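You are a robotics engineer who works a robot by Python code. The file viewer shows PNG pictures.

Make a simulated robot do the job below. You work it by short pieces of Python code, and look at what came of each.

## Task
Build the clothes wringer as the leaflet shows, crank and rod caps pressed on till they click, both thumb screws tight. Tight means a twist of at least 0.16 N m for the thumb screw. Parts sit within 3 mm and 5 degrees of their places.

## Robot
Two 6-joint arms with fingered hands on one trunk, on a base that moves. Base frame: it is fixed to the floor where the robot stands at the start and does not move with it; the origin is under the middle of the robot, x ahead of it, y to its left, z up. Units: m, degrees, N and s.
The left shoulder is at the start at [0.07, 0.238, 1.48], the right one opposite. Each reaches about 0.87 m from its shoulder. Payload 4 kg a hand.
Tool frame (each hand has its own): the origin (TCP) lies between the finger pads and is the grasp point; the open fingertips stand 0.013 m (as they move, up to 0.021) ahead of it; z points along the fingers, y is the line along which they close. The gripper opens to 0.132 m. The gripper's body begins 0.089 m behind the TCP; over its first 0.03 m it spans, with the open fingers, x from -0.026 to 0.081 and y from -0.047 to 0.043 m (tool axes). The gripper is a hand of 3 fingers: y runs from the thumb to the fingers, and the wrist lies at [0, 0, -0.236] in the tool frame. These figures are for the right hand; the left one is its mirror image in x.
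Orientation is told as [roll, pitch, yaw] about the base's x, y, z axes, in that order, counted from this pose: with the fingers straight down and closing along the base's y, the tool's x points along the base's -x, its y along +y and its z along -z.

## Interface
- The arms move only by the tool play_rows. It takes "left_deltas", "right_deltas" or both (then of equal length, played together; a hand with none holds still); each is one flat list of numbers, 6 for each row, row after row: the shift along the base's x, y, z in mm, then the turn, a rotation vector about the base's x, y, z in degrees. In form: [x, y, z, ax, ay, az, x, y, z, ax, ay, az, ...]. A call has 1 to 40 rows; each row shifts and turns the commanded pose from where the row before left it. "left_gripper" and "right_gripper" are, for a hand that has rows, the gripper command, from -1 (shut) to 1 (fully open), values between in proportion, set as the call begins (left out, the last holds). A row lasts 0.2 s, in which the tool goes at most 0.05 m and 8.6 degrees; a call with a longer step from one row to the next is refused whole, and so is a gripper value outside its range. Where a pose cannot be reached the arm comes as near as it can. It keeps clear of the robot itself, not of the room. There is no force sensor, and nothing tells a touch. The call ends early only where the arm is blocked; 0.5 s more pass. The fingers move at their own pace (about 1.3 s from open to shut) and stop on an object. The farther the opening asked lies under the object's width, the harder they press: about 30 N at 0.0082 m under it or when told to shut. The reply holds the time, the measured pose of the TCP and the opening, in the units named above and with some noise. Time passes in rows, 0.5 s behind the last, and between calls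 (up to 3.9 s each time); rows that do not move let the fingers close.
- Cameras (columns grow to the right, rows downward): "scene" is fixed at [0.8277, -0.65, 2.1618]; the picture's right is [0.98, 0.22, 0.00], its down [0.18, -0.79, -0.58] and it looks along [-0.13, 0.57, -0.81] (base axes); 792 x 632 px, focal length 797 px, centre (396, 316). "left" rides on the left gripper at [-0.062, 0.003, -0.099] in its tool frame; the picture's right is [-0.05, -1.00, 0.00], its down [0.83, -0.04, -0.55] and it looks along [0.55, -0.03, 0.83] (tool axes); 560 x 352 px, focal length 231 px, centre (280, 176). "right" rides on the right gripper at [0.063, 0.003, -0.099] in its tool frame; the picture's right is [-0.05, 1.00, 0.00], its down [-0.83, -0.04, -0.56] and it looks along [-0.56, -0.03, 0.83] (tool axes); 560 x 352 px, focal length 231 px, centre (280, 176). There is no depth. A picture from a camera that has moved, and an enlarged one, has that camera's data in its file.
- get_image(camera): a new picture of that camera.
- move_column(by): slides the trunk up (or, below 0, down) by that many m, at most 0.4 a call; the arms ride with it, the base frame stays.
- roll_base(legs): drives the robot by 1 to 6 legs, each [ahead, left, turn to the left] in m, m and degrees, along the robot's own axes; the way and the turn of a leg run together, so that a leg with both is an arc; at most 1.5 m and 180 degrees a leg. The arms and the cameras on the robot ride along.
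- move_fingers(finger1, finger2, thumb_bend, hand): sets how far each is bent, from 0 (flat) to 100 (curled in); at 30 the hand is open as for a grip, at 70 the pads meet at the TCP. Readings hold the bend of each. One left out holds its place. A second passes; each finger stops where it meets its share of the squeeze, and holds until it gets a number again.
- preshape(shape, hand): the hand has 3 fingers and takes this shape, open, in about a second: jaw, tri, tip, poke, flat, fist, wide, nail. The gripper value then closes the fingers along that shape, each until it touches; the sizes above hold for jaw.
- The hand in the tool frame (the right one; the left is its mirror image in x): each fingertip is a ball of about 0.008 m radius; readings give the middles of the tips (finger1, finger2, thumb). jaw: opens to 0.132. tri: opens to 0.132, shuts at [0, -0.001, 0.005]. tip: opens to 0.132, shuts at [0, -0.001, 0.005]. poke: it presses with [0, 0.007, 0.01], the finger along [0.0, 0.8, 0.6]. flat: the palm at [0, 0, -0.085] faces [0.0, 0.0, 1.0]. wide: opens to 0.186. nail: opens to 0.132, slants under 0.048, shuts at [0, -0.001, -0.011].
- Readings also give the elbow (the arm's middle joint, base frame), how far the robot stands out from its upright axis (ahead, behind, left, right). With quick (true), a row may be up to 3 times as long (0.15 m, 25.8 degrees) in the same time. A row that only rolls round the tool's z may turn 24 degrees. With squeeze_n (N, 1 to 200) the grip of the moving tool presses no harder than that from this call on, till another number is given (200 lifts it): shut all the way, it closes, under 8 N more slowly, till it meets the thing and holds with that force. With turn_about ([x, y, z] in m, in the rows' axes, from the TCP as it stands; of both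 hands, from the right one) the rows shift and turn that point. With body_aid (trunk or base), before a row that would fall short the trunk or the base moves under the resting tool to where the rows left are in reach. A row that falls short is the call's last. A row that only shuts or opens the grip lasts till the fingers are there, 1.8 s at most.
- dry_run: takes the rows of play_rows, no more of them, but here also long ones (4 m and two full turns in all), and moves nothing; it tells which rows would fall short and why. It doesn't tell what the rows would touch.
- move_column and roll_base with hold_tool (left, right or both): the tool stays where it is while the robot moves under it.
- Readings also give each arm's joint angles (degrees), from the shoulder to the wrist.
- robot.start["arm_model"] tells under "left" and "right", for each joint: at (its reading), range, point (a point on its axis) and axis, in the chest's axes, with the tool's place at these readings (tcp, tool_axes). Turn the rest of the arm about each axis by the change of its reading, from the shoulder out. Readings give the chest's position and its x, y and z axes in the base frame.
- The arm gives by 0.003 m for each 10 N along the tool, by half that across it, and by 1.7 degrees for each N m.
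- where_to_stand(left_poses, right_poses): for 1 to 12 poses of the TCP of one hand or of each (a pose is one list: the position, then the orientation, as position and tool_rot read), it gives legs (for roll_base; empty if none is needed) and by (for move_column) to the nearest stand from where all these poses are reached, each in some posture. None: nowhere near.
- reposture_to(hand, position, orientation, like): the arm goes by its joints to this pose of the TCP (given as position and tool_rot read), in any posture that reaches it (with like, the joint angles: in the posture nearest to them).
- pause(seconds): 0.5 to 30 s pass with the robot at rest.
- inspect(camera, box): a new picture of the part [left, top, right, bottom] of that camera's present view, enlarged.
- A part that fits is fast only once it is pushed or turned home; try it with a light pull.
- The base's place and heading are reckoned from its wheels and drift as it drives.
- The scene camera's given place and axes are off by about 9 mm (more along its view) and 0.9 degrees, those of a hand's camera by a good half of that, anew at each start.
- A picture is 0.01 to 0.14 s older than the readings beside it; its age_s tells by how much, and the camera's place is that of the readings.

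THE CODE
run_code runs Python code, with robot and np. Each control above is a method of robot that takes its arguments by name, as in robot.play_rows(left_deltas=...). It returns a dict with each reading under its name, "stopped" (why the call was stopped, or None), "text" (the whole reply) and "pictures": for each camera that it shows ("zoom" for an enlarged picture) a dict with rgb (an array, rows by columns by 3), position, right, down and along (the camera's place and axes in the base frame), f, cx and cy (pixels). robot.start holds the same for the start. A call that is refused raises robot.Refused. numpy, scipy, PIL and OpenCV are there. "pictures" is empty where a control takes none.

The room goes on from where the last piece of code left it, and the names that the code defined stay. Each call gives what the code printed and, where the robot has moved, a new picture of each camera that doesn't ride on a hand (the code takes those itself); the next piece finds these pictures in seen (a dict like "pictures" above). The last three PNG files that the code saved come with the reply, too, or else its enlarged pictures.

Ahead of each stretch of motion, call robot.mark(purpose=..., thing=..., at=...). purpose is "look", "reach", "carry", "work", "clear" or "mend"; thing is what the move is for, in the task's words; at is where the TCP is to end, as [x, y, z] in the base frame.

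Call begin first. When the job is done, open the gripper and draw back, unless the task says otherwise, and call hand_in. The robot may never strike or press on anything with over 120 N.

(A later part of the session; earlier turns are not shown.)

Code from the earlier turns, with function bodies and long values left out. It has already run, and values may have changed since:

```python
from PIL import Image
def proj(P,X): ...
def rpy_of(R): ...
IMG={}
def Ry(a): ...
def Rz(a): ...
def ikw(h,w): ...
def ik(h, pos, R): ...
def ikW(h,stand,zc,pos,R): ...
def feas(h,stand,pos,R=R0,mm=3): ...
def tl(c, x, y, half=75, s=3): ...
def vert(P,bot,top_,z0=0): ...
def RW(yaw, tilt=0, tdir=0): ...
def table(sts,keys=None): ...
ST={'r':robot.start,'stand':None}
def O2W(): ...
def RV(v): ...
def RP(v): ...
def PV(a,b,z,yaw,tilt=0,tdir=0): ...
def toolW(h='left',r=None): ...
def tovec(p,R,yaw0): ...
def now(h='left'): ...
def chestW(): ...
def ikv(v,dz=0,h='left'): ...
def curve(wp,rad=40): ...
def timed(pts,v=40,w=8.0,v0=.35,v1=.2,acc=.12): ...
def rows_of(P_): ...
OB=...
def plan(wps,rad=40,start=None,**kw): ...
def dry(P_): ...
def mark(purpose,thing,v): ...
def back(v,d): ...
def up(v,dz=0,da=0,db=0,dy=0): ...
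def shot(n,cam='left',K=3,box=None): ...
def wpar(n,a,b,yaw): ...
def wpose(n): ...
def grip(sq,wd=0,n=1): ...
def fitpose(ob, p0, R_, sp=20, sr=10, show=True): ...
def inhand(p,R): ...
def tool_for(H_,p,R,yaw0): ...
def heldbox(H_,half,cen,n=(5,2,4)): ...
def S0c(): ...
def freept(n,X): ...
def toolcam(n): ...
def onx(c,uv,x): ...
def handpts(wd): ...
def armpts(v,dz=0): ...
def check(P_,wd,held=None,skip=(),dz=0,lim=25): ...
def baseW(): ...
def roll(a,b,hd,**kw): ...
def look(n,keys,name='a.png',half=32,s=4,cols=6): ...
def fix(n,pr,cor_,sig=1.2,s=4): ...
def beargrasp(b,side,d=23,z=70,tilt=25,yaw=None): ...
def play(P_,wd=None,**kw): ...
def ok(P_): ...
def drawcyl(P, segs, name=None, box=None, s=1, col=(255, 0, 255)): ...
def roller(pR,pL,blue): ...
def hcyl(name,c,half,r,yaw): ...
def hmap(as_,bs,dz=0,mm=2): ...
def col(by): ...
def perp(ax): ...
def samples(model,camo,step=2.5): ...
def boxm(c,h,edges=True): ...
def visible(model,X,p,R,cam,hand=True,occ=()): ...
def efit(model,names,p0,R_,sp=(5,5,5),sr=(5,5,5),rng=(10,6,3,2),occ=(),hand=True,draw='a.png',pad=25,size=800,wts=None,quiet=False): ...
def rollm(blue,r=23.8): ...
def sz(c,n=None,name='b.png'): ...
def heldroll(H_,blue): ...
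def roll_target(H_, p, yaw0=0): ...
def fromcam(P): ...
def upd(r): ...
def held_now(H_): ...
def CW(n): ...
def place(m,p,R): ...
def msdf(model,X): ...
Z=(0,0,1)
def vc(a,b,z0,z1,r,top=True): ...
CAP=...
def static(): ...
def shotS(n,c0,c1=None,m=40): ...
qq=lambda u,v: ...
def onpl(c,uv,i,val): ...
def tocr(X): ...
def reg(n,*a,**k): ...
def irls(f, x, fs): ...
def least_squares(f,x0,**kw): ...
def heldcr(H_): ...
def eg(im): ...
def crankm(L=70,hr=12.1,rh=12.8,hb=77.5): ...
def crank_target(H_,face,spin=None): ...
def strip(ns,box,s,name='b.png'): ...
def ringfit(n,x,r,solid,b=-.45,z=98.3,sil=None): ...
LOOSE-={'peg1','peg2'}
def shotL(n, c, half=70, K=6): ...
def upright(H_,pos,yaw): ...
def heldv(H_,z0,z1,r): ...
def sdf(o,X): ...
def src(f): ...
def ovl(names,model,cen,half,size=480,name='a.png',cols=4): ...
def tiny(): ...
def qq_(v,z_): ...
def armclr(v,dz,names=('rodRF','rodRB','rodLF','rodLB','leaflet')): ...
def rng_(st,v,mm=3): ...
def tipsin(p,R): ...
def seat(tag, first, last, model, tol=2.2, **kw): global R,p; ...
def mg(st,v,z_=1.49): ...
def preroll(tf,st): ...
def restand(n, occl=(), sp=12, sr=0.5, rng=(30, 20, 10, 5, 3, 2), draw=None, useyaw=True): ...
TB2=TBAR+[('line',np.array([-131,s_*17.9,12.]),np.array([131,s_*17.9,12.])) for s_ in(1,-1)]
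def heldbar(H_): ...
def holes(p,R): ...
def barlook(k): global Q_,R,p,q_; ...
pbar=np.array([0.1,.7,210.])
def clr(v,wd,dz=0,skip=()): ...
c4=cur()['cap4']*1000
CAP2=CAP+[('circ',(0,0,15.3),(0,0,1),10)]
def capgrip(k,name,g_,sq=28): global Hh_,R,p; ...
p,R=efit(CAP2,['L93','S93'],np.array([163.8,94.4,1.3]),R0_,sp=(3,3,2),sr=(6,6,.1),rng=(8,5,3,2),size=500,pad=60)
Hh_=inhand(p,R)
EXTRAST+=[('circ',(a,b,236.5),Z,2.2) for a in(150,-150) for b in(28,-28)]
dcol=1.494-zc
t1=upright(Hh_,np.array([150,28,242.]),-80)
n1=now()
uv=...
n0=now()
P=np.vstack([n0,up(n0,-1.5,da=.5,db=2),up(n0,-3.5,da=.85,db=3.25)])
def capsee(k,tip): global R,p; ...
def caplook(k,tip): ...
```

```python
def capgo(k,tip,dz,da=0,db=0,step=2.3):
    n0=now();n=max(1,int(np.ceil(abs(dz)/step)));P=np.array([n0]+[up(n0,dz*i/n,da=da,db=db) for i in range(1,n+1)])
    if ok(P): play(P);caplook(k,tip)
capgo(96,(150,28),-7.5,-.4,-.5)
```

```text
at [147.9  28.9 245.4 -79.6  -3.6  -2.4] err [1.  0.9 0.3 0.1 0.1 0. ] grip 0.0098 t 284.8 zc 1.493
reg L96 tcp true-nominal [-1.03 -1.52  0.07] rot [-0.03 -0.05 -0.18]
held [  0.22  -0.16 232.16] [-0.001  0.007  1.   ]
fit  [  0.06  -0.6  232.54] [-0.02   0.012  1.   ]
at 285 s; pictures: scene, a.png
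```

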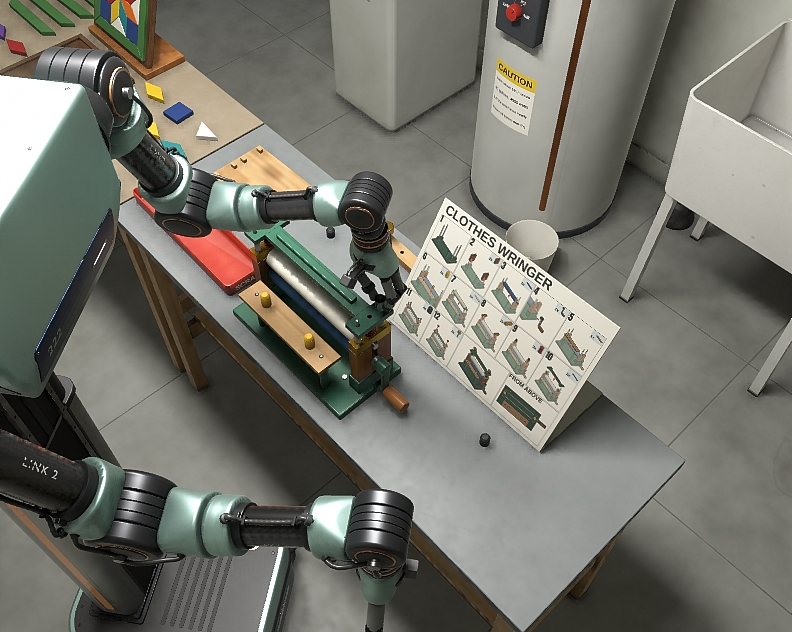

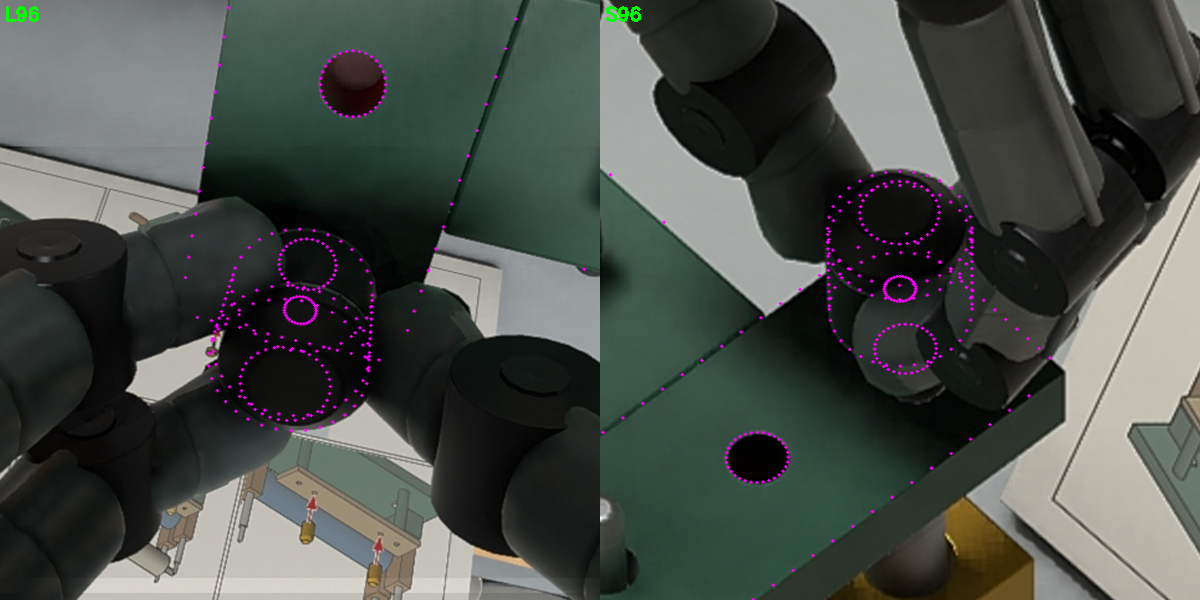

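```python
mark('work','rod cap',up(now(),-10))
capgo(97,(150,28),-16.3,step=2.8)
strip(['L96','L97'],[uv[0]-150,uv[1]-150,uv[0]+150,uv[1]+150],1.6,'b.png');print(ST['r']['stopped'])
```

```text
at [148.   27.1 234.1 -79.5  -3.7  -2.6] err [ 1.1 -0.3  5.   0.3 -0.  -0.3] grip 0.011 t 286.3 zc 1.4933
reg L97 tcp true-nominal [-1.34  0.91  0.65] rot [ 0.04 -0.05 -0.23]
held [  0.03   0.53 221.47] [-0.002  0.002  1.   ]
fit  [ -0.71   0.49 222.34] [ 0.012 -0.009  1.   ]
None
at 286 s; pictures: scene, a.png, b.png
```

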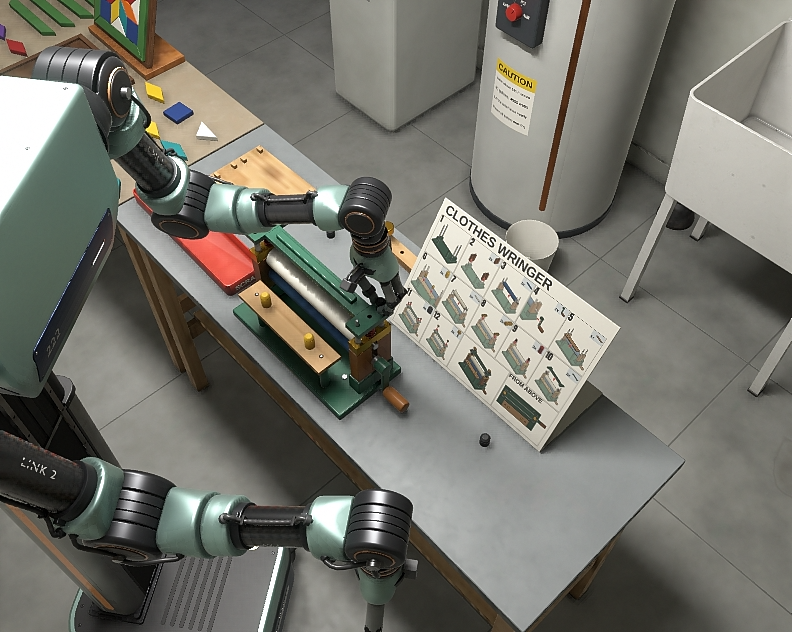

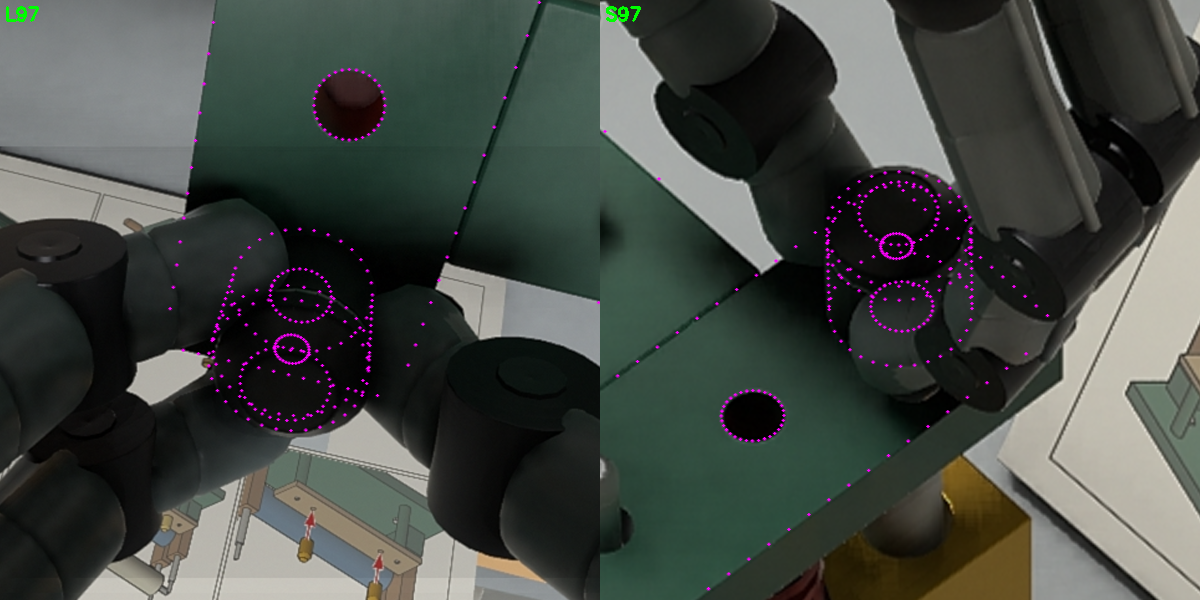

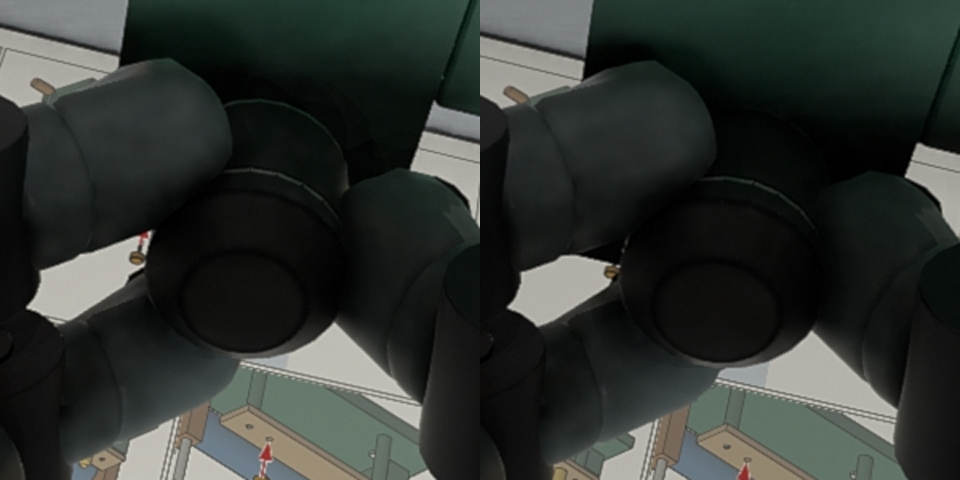

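```python
capgo(98,(150,28),5.6+2.8,step=3)
strip(['L97','L98'],[uv[0]-150,uv[1]-150,uv[0]+150,uv[1]+150],1.6,'b.png')
```

```text
at [148.3  28.8 236.8 -79.6  -3.5  -2.4] err [ 1.6  0.8 -6.4  0.1  0.2  0.3] grip 0.0104 t 287.1 zc 1.4932
reg L98 tcp true-nominal [-1.59 -0.75 -1.15] rot [-0.04 -0.06 -0.13]
held [  0.02   0.49 222.28] [0.001 0.008 1.   ]
fit  [ -0.73   0.57 222.79] [ 0.024 -0.015  1.   ]
at 287 s; pictures: scene, a.png, b.png
```

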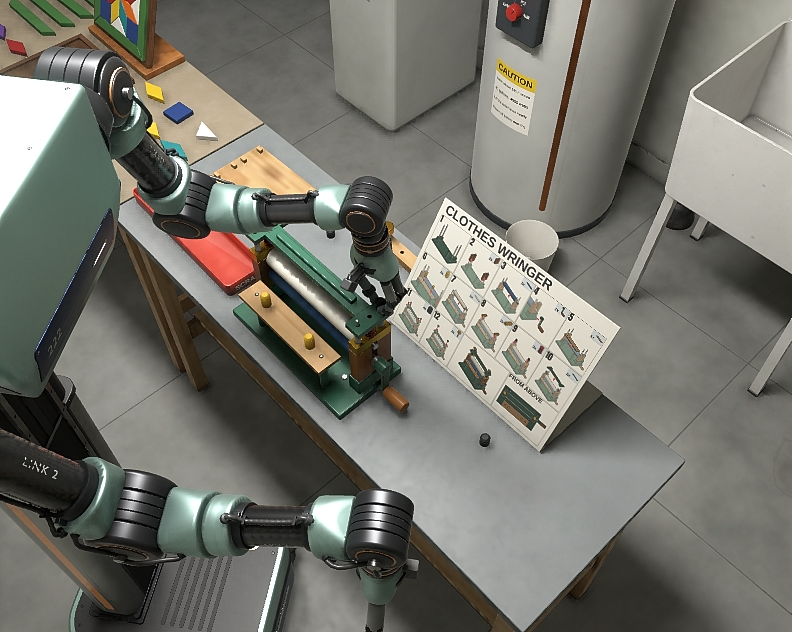

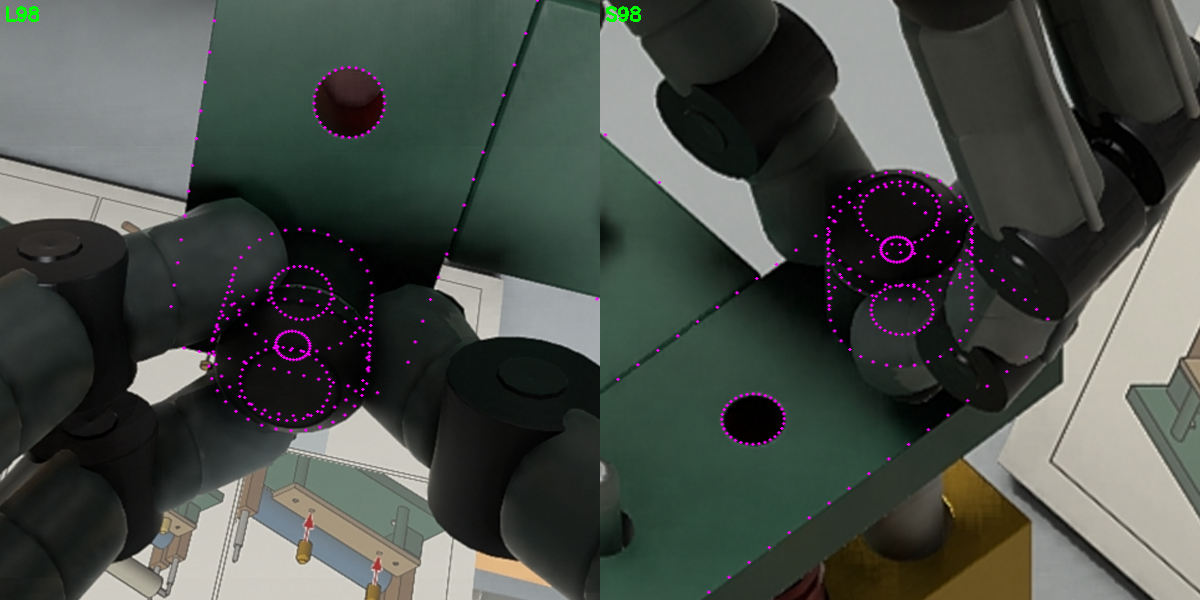

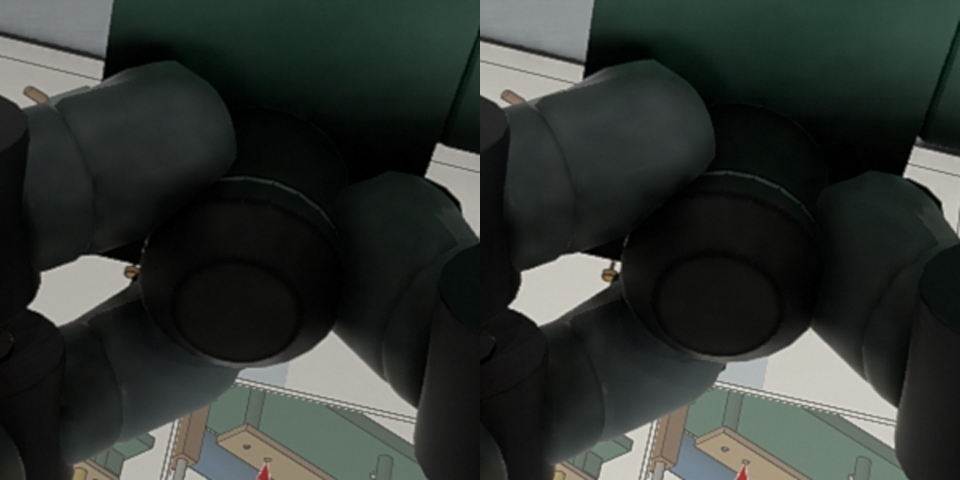

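```python
capgo(99,(150,28),2.2,step=3)
strip(['L98','L99'],[uv[0]-150,uv[1]-150,uv[0]+150,uv[1]+150],1.2,'a.png')
```

```text
at [148.3  28.8 237.1 -79.7  -3.5  -2.3] err [ 1.6  0.8 -0.7  0.1  0.1 -0. ] grip 0.0102 t 287.5 zc 1.4932
reg L99 tcp true-nominal [-1.61 -0.74 -1.16] rot [-0.05 -0.07 -0.13]
held [ -0.01   0.53 222.64] [0.    0.008 1.   ]
fit  [  0.13   0.01 223.19] [-0.034  0.017  0.999]
at 288 s; pictures: scene, a.png
```

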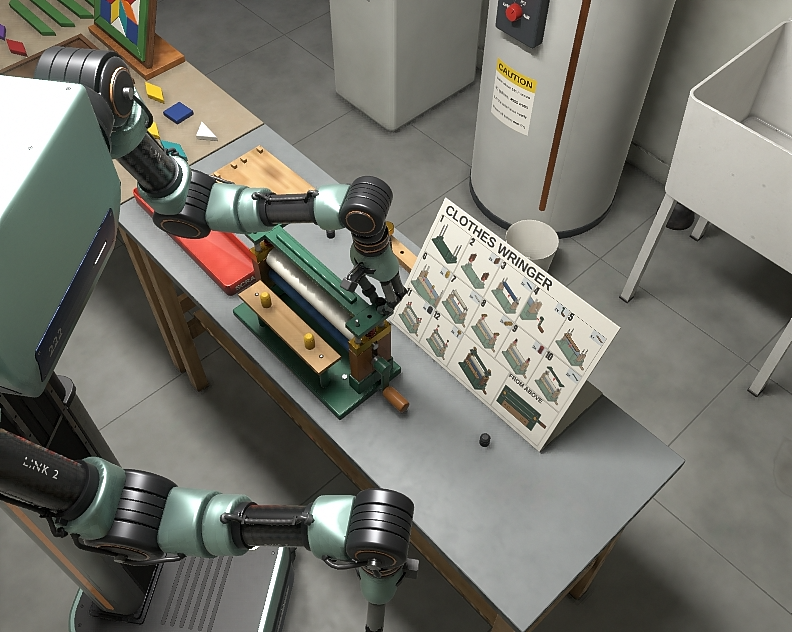

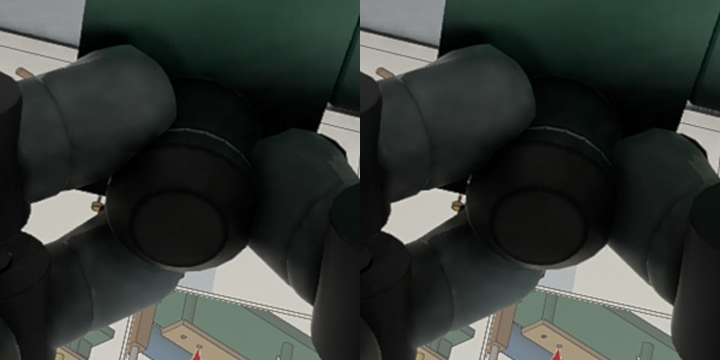

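```python
OB['capRB']=('c',150,28,10,222,244);EXTRAST[:]=[e for e in EXTRAST if not(e[0]=='circ' and abs(e[1][0]-150)<2 and abs(e[1][1]-28)<2)]
zc=ST['r']['chest position'][2];dcol=1.292-zc
gC=PV(c4[0],c4[1],16.5,-78,6.5,222);gC[:2]-=RP(gC)[:2,2]*5;gC[:2]-=RP(gC)[:2,1]*1.2
print(qq_(gC,1.292),clr(gC,34,dcol,('cap4',)),armclr(gC,dcol,('barR','rodRF','pegR','capRB')))
preC=up(gC,36);hi=up(preC,-dcol*1000);n0=now();print(hi)
P=np.vstack([n0,plan([up(n0,26),PV(215,38,272,-79,7,222),hi],start=n0,rad=30,v0=.3)]);print(P.round(0));check(P[1:],34)
if ok(P):
    mark('clear','rod cap',P[4]);play(P[:4],wd=34)
    mark('reach','second rod cap',gC);play(P[3:])
    shotS('S100',(150,28,232),m=25);q_,Q_=efit(CAP2,['S100'],[150,28,222],np.eye(3),sp=(.1,.1,3),sr=(1,1,.1),rng=(6,3,2),draw='b.png',size=400,pad=50);print(q_)
    col(dcol)
    shot('L101');shotS('S101',(395,68,10),m=25)
    reg('L101',[],draw=None)
    p,R=efit(CAP,['L101','S101'],[c4[0],c4[1],0],np.eye(3),sp=(3,3,.3),sr=(.2,.2,.1),rng=(12,8,5,3,2),size=400,pad=50);print(p,now())
```

```text
([45.0, -5.0, 41.0, -4.0, -79.0, -23.0], 12) (28, 'barR', 'arm') {'barR': 28, 'rodRF': 29, 'capRB': 59}
[393.6075  67.3364 253.7    -78.      -4.8304  -4.3493]
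[[147.  28. 236. -80.  -4.  -2.]
 [147.  28. 236. -80.  -4.  -2.]
 [150.  29. 251. -80.  -4.  -2.]
 [169.  31. 265. -80.  -4.  -3.]
 [201.  36. 269. -79.  -5.  -4.]
 [239.  42. 269. -79.  -5.  -5.]
 [276.  48. 266. -79.  -5.  -5.]
 [312.  54. 262. -78.  -5.  -5.]
 [342.  59. 259. -78.  -5.  -4.]
 [366.  63. 257. -78.  -5.  -4.]
 [383.  66. 255. -78.  -5.  -4.]
 [394.  67. 254. -78.  -5.  -4.]]
rows 10 clear {'rodRB': (8, 1.3, 24), 'spR': (25, 0.0, 12), 'barW': (1, 0.0, 24), 'barRib': (9, 0.0, 25), 'barR': (3, 0.0, 0), 'capRB': (1, 1.3, 24)} | joint margin 7.7 at 2 [   6.   15.  107.   16. -107.  -23.] q7 [-23, -27, -23]
at [171.4  30.7 270.6 -79.6  -4.2  -3. ] err [ 2.5 -0.6  5.7 -0.  -0.1  0.1] grip 0.0344 t 289.6 zc 1.4931
at [394.1  66.1 258.7 -78.1  -4.8  -4.5] err [ 0.5 -1.3  5.  -0.1  0.  -0.1] grip 0.0344 t 291.6 zc 1.4933
fit [149.98  28.03 223.26] rot [-0.19 -0.86 -0.  ] sd [0.26 0.24 0.53 0.56 0.6  0.33] med px [(121, 0.31)]
[149.9824  28.0273 223.2588]
col -0.2012 [395.   65.7  57.9 -78.2  -4.9  -4.5] zc 1.293 t 294.6
reg L101 tcp true-nominal [-1.52 -1.12  0.02] rot [-0.01  0.01  0.  ]
fit [395.22  68.69  -1.28] rot [ 0.08 -0.12 -0.  ] sd [0.09 0.19 0.33 0.38 0.32 0.33] med px [(101, 0.51), (82, 0.58)]
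[395.2167  68.695   -1.2787] [393.5195  64.5443  57.9448 -78.149   -4.8652  -4.5259]
at 295 s; pictures: scene, b.png, a.png
```

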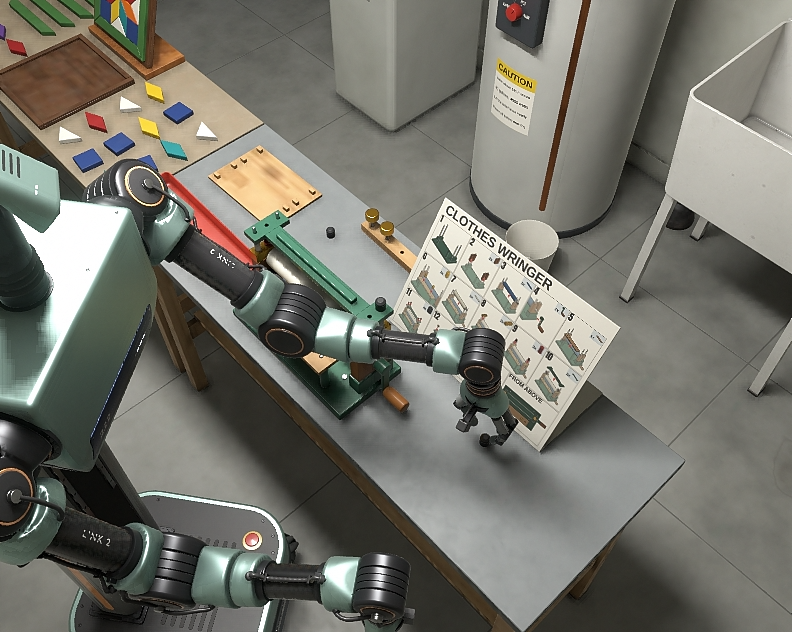

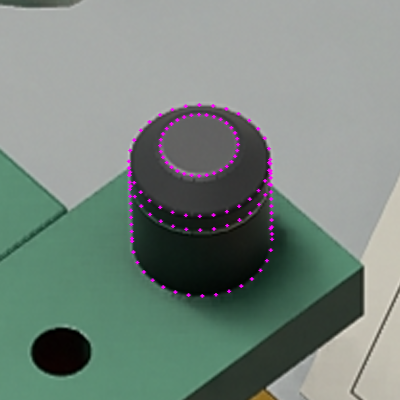

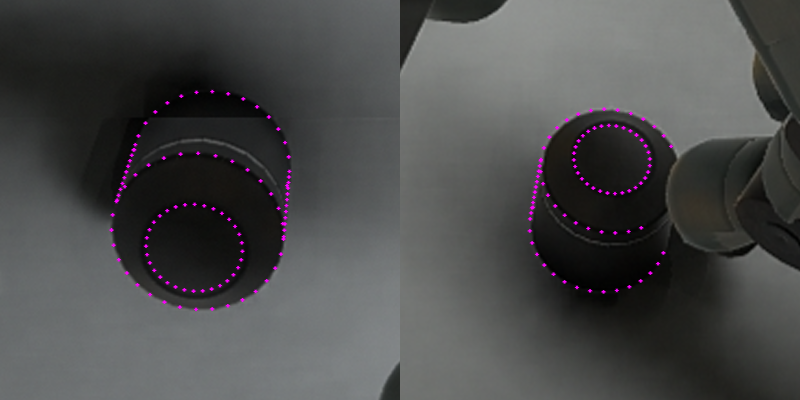

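```python
p=np.array([395.3,68.4,0.])
def capgrip(k,name,g_,sq=28):
    global p,R,Hh_
    pc_=p.copy();g_=g_.copy();g_[:2]=p[:2]-RP(g_)[:2,2]*5-RP(g_)[:2,1]*1.5
    P=plan([up(g_,17),g_],v=11,v0=.5,v1=.25,rad=5)
    if not ok(P): return False
    play(P)
    shot('L%da'%k);reg('L%da'%k,[],rng=(16,8,4,2),sp=2)
    p,R=efit(CAP2,['L%da'%k],pc_,np.eye(3),sp=(3,3,.3),sr=(.2,.2,.1),rng=(8,5,3,2),draw=None);T_=tipsin(p,R);h=inhand(p+[0,0,10],R)[0];print('open',h.round(1),T_.tolist())
    if abs(h[0])>2.5 or T_[:,2].mean()>14.5: tiny();return False
    grip(sq);LOOSE.discard(name);OB.pop(name,None)
    shot('L%d'%k);shotS('S%d'%k,p+[0,0,10],m=25);reg('L%d'%k,place(CAP,p,R))
    best=None;n_=now();ax=RP(n_)@np.array([.03,.06,-1]);ax/=np.linalg.norm(ax);R0_=RV(np.degrees(np.cross([0,0,1],ax)))
    p,R=efit(CAP2,['L%d'%k,'S%d'%k],p+[0,0,.7],R0_,sp=(3,3,1.5),sr=(4,4,.1),rng=(8,5,3,2),size=450,pad=60);Hh_=inhand(p,R);print(Hh_[0],R[:,2],Hh_[1][:,2],tipsin(p,R).tolist());return True
capgrip(102,'cap4',gC)
```

```text
at [394.9  69.7  15.  -77.8  -4.9  -4.3] err [ 1.5  2.  -1.5  0.2 -0.   0. ] grip 0.0344 t 296.1 zc 1.2929
reg L102a tcp true-nominal [-1.04 -2.79  0.98] rot [-0.  0.  0.]
fit [395.21  68.17  -0.13] rot [ 0.31 -0.12 -0.  ] sd [0.1  0.26 0.32 0.4  0.36 0.33] med px [(97, 0.46)]
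open [0.6 1.  6.3] [[25.9, -7.4, 13.2], [20.1, 15.9, 14.6], [-26.2, -5.6, 9.7]]
grip 0.0094 [69.0, 69.0, 66.0] [[-0.013, 0.0096, 0.0051], [0.0121, 0.0115, 0.0049], [0.0, -0.0157, 0.0039]] t 297.6 [395.2  69.7  15.  -77.8  -4.9  -4.3]
reg L102 tcp true-nominal [0. 0. 0.] rot [-0. -0. -0.]
fit [395.75  66.76   3.53] rot [-3.44  0.39 -0.  ] sd [0.32 0.29 0.38 0.66 0.92 0.33] med px [(21, 0.88), (62, 0.31)]
[-3.6405 -1.2034 11.2452] [-0.0259  0.0268  0.9993] [ 0.0871  0.0791 -0.9931] [[12.1, -7.5, 6.1], [8.7, 17.3, 8.7], [-15.3, -0.2, 6.5]]
at 298 s; pictures: scene, a.png
```

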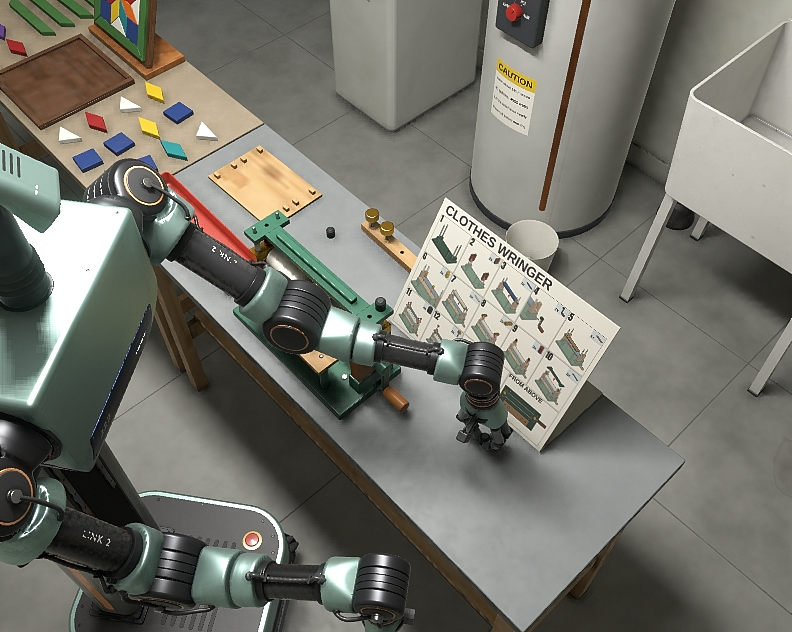

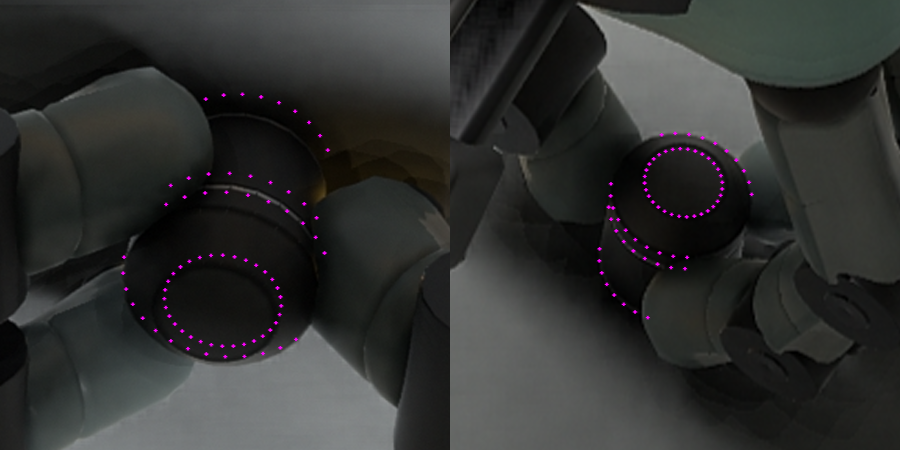

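```python
def samefix(n,old,others=()):
    IMG[n]['fix']=IMG[old]['fix'];r0=IMG[n].get('r0',IMG[n]['r']);cur_=IMG[n]['r'];IMG[n]['r0']=r0;p_,R_=IMG[n]['fix'];tp,tR=toolW('left',r0);Rw,tw=O2W()
    r1=dict(r0,left_position=list(Rw.T@(R_.T@(tp*1000-p_)/1000-tw)),left_tool_rot=list(rpy_of(Rw.T@R_.T@tR)))
    for m in IMG.values():
        if m.get('r') is cur_ or m.get('r') is r0: m['r']=r1
    if ST['r'] is cur_ or ST['r'] is r0: ST['r']=r1
samefix('L102','L102a');print(now())
n_=now();ax=RP(n_)@np.array([.03,.06,-1]);ax/=np.linalg.norm(ax);R0_=RV(np.degrees(np.cross([0,0,1],ax)))
p,R=efit(CAP2,['L102','S102'],np.array([395,68,1.5]),R0_,sp=(3,3,1.5),sr=(4,4,.1),rng=(8,5,3,2),size=450,pad=60);Hh_=inhand(p,R);print(Hh_[0],R[:,2],Hh_[1][:,2],tipsin(p,R).tolist())
t=upright(Hh_,np.array([150,-28,242]),-80);print(t,qq_(t,1.493))
```

```text
[394.1485  66.9233  16.0064 -77.8232  -4.8728  -4.3069]
fit [394.49  68.25   0.43] rot [-3.72  1.01 -0.  ] sd [0.28 0.24 0.35 0.42 0.79 0.33] med px [(52, 1.0), (58, 0.52)]
[ 0.3593 -0.935  15.6035] [-0.0152  0.0317  0.9994] [ 0.0896  0.0905 -0.9919] [[12.4, -12.0, 10.2], [8.9, 12.8, 12.8], [-15.1, -4.6, 10.2]]
[149.8367 -29.8112 257.5295 -80.      -4.2142  -5.9539] ([20.0, 10.0, 134.0, 15.0, -146.0, -18.0], -31)
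at 298 s; pictures: a.png
```

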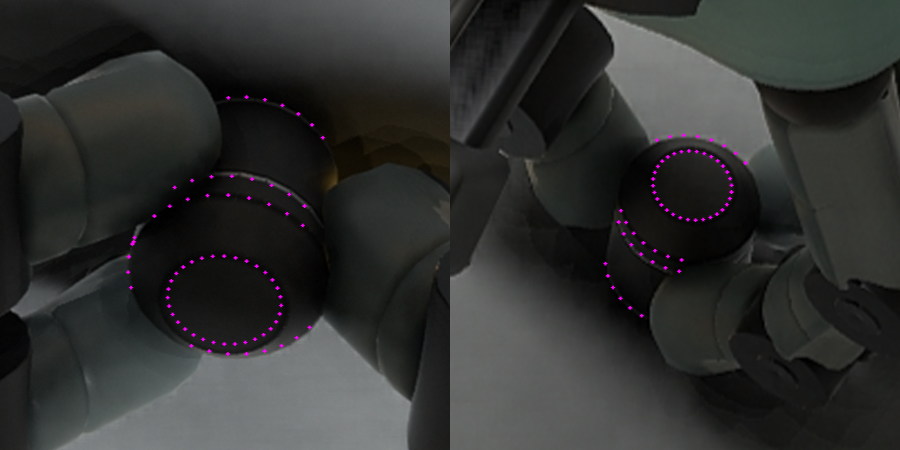

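```python
zc=ST['r']['chest position'][2];mark('carry','second rod cap',PV(150,-28,238,-80));col(1.494-zc);zc=ST['r']['chest position'][2]
held=heldv(Hh_,0,22,10);t1=upright(Hh_,np.array([150,-28,242.]),-80);print(t1,qq_(t1,zc))
P=plan([PV(290,20,262,-79,8,225),up(t1,13,da=25,db=5),up(t1,8),t1],rad=25,v1=.2);print(P.round(0));check(P,14,held)
if ok(P):
    play(P);caplook(103,(150,-28))
    strip(['L102','L103'],[uv[0]-150,uv[1]-150,uv[0]+150,uv[1]+150],1.5,'b.png')
```

```text
col 0.2011 [395.   70.2 215.2 -77.8  -4.8  -4.3] zc 1.4938 t 300.7
[149.8367 -29.8112 257.5295 -80.      -4.2142  -5.9539] ([-5.0, 7.0, 119.0, 5.0, -107.0, -25.0], 8)
[[395.  70. 215. -78.  -5.  -4.]
 [380.  63. 222. -78.  -5.  -4.]
 [357.  52. 232. -78.  -5.  -5.]
 [328.  38. 245. -79.  -5.  -5.]
 [295.  23. 259. -79.  -6.  -6.]
 [259.   8. 264. -79.  -5.  -6.]
 [225.  -5. 267. -80.  -5.  -6.]
 [196. -17. 269. -80.  -4.  -6.]
 [173. -25. 269. -80.  -4.  -6.]
 [156. -29. 266. -80.  -4.  -6.]
 [150. -30. 258. -80.  -4.  -6.]]
rows 10 clear {'rodRF': (1, 10.0, 49), 'barR': (16, 10.0, 49), 'barW': (23, 10.0, 49)} | joint margin 5.9 at 8 [  -0.    4.  117.    2. -109.  -27.] q7 [-23, -28, -25]
at [149.2 -31.2 259.5 -79.8  -4.5  -6. ] err [-0.6 -1.4  2.   0.2 -0.2 -0.1] grip 0.01 t 303.1 zc 1.4938
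reg L103 tcp true-nominal [-0.62 -0.07 -1.22] rot [ 0.01  0.   -0.04]
held [ -1.2   -1.42 242.74] [-0.004 -0.001  1.   ]
fit  [ -0.75  -1.32 244.86] [-0.021 -0.08   0.997]
at 303 s; pictures: scene, a.png, b.png
```

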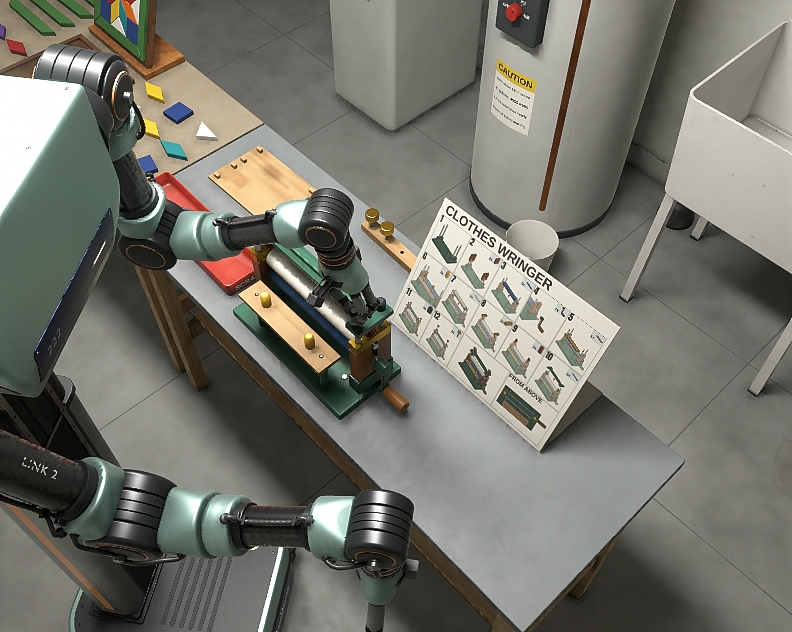

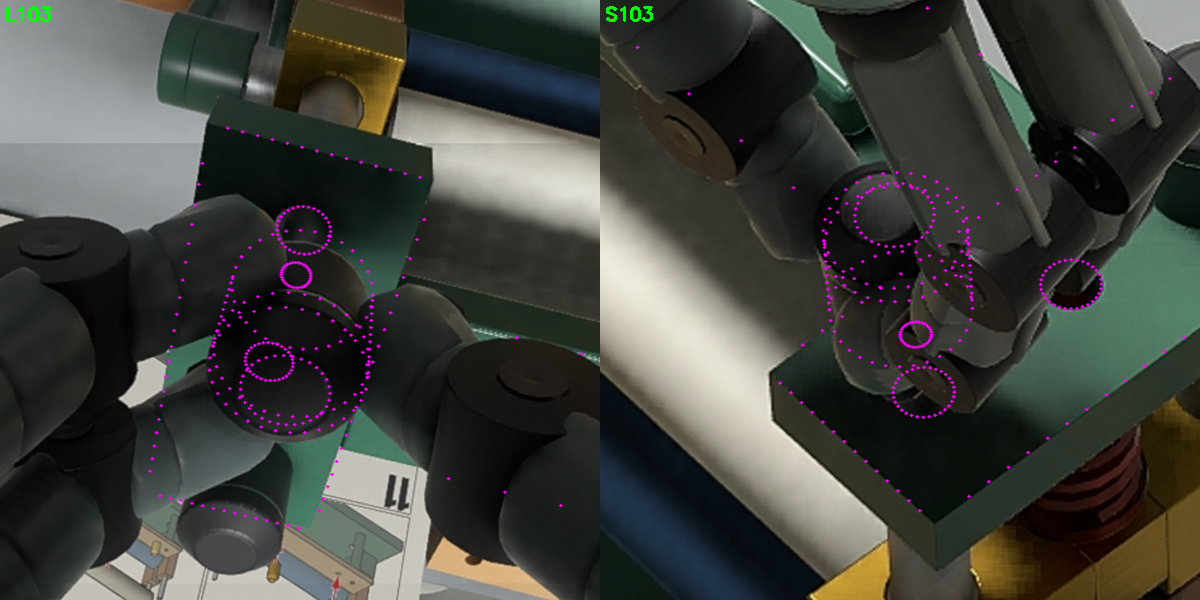

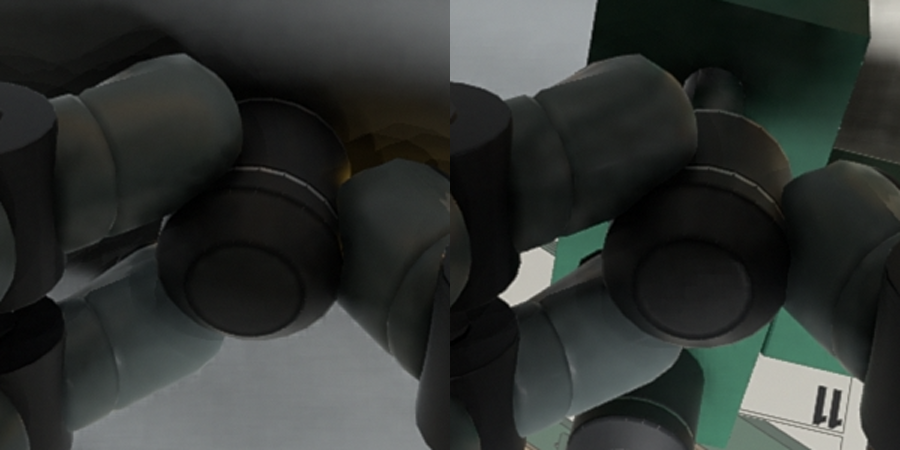

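```python
CAP3=[('cyl',(0,0,0),(0,0,18.3),10),('circ',(0,0,0),Z,10),('circ',(0,0,18.5),Z,9.9),('circ',(0,0,15.3),Z,10),('scyl',(0,0,18.5),(0,0,22),5.5),('circ',(0,0,22),Z,5.5)]
def bright(name,g=.55): a=np.array(Image.open(name)).astype(float);Image.fromarray((255*(a/255)**g).astype(np.uint8)).save(name)
p,R=efit(CAP3,['L103','S103'],p,R,sp=(3,3,3),sr=(6,6,.1),rng=(6,4,3,2),size=600,pad=50);bright('a.png');print(p-[150,-28,0],R[:,2],inhand(p,R)[0],inhand(p,R)[1][:,2])
q_,Q_=efit(CAP3,['L103'],p,R,sp=(3,3,3),sr=(6,6,.1),rng=(4,3,2),draw=None);print(q_-[150,-28,0],Q_[:,2])
```

```text
fit [149.21 -28.78 245.58] rot [2.7  0.37 0.  ] sd [0.29 0.19 0.23 0.44 0.86 0.33] med px [(69, 0.65), (31, 0.97)]
[ -0.7899  -0.7788 245.58  ] [-0.015  -0.1271  0.9918] [ 1.1687 -0.1582 12.8859] [-0.0324  0.0577 -0.9978]
fit [149.34 -28.25 245.21] rot [ 0.68 -0.41 -0.  ] sd [0.31 0.33 0.39 0.52 0.96 0.33] med px [(65, 0.62)]
[ -0.6625  -0.2461 245.2125] [-0.0221 -0.1388  0.9901]
at 303 s; pictures: a.png
```

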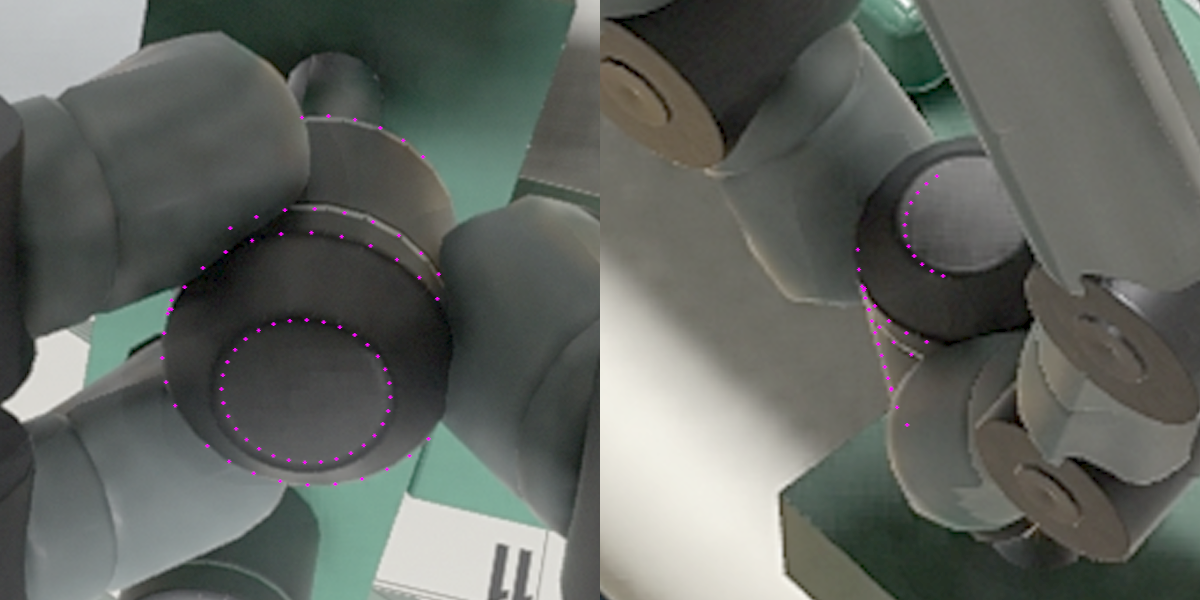

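```python
p=(p+q_)/2;Hh_=inhand(p,R);n0=now()
for yaw in (-80,-70,-60,-50):
    t=upright(Hh_,np.array([150,-28,239.5]),yaw);print(t.round(1),qq_(t,zc),qq_(up(t,-17),zc)[1])
tiny()
```

```text
[149.5 -29.1 252.6 -80.   -3.6   1.3] ([-1.0, 12.0, 114.0, 16.0, -109.0, -22.0], 6) 8
[149.7 -29.2 252.6 -70.   -3.7   0.6] ([-2.0, 12.0, 114.0, 15.0, -109.0, -12.0], 6) 9
[149.9 -29.2 252.6 -60.   -3.8  -0. ] ([-2.0, 11.0, 115.0, 14.0, -109.0, -2.0], 6) 9
[150.1 -29.2 252.6 -50.   -3.7  -0.7] ([-2.0, 11.0, 115.0, 13.0, -109.0, 7.0], 6) 9
at 303 s; pictures: a.png
```

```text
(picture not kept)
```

```python
CAP2=CAP3
t1=upright(Hh_,np.array([150,-28,240.]),-80)
P=np.linspace(n0,t1,4)
if ok(P): play(P);caplook(104,(150,-28));bright('a.png',.7)
```

```text
at [148.1 -28.2 253.6 -80.   -3.6   1.2] err [-1.4  0.9  0.5  0.   0.  -0. ] grip 0.01 t 304.2 zc 1.4938
reg L104 tcp true-nominal [ 1.04 -0.22 -0.13] rot [ 0.03  0.02 -0.08]
held [ -0.34   0.72 240.37] [ 0.001 -0.001  1.   ]
fit  [ -0.55   0.29 241.01] [ 0.01  -0.005  1.   ]
at 304 s; pictures: scene, a.png
```

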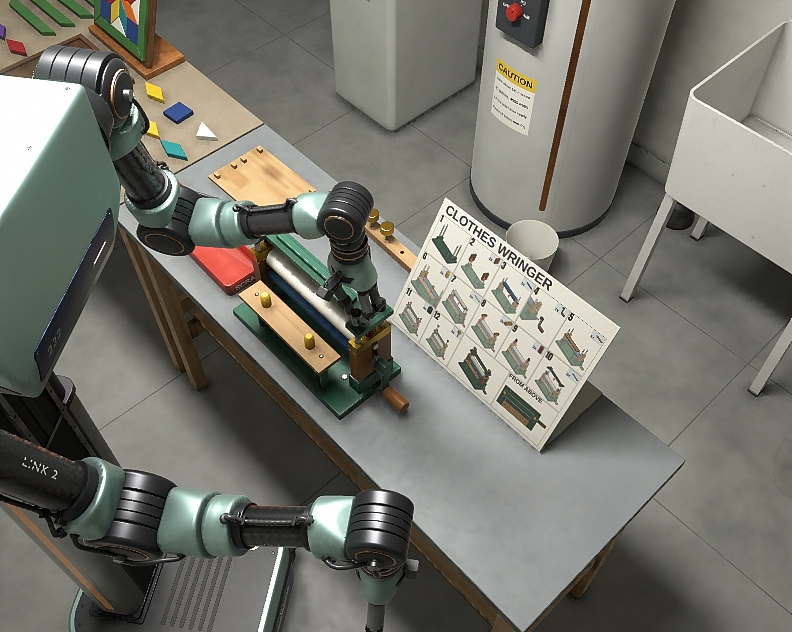

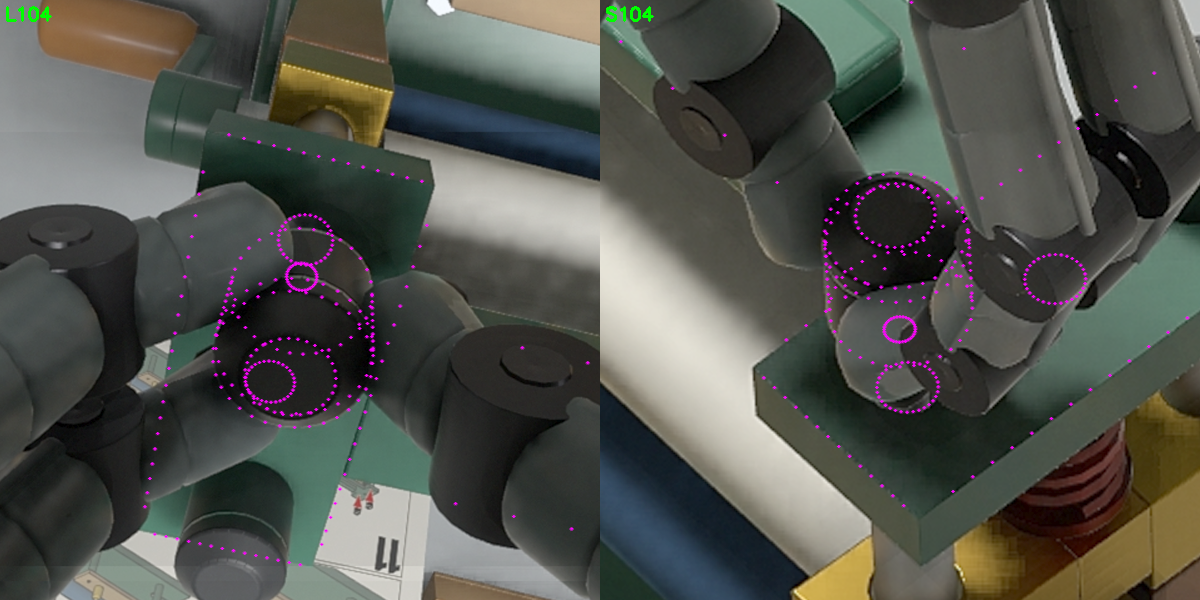

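```python
capgo(105,(150,-28),-8.3,.3,-.3)
a,A=held_now(Hh_)
if a[2]<233.8 and p[2]<234.6:
    mark('work','second rod cap',up(now(),-10));z0=now()[2];d_=a[2]-222+6
    capgo(106,(150,-28),-d_,step=2.8);over=now()[2]-(z0-d_);print('overtravel',over)
bright('a.png',.7)
```

```text
at [150.7 -28.5 246.3 -80.   -3.4   1.2] err [1.3 0.1 1.2 0.  0.1 0. ] grip 0.01 t 305.4 zc 1.4938
reg L105 tcp true-nominal [-0.36 -0.56 -0.7 ] rot [ 0.03  0.01 -0.07]
held [  0.83   0.01 232.52] [ 0.003 -0.001  1.   ]
fit  [  0.58  -0.9  233.98] [0.029 0.015 0.999]
at [150.1 -28.5 235.6 -80.   -3.8   0.9] err [-0.3  0.6  6.5  0.1 -0.4 -0.3] grip 0.0106 t 306.8 zc 1.4933
reg L106 tcp true-nominal [-0.77 -0.35 -1.2 ] rot [ 0.03 -0.02 -0.03]
held [ -0.13   0.36 221.32] [-0.004 -0.007  1.   ]
fit  [ -0.35   0.34 222.72] [ 0.004 -0.008  1.   ]
overtravel 5.3135177703150305
at 307 s; pictures: scene, a.png
```

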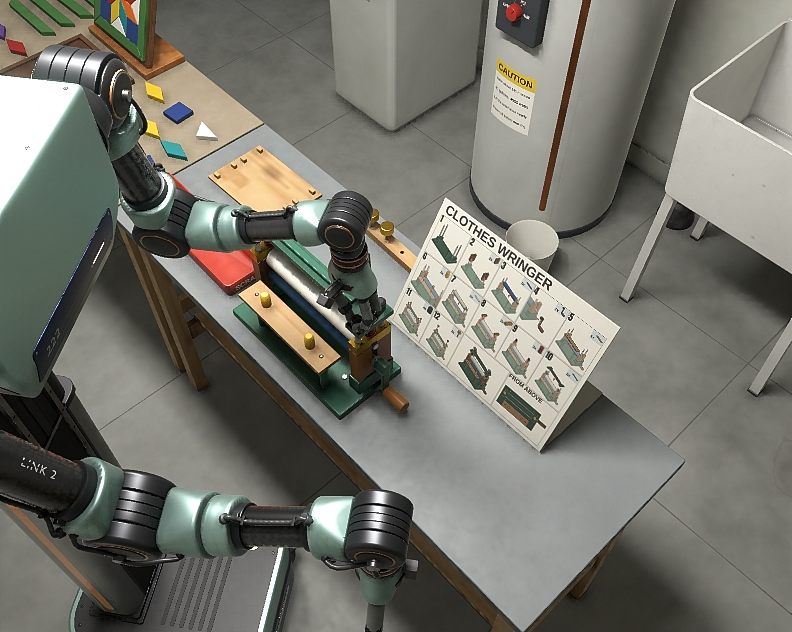

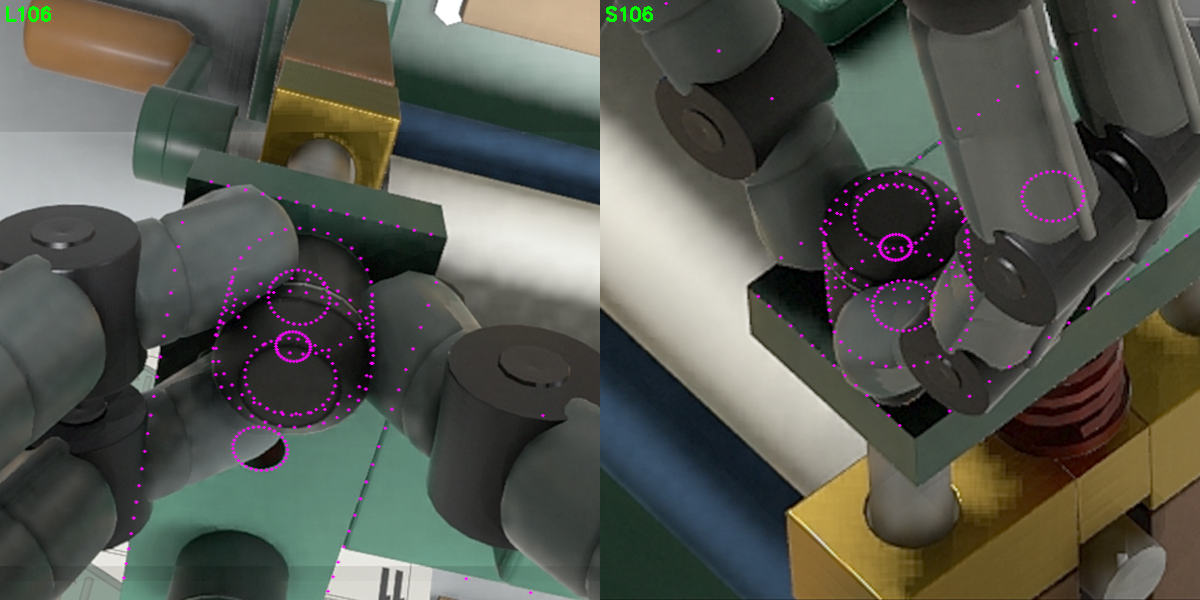

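```python
z1=now()[2];capgo(107,(150,-28),over+4.8,step=3.5);print('rose',now()[2]-z1,'of',over+4.8);bright('a.png',.7)
```

```text
at [149.3 -28.8 235.4 -80.   -3.5   1.4] err [ 0.   0.  -9.1  0.1  0.3  0.6] grip 0.0101 t 307.8 zc 1.4936
reg L107 tcp true-nominal [0.06 0.29 0.17] rot [ 0.04 -0.01 -0.04]
held [ -0.12   0.56 222.48] [0.001 0.002 1.   ]
fit  [ -0.12   0.09 223.42] [0.    0.001 1.   ]
rose 1.1733640781614838 of 10.113517770315031
at 308 s; pictures: scene, a.png
```

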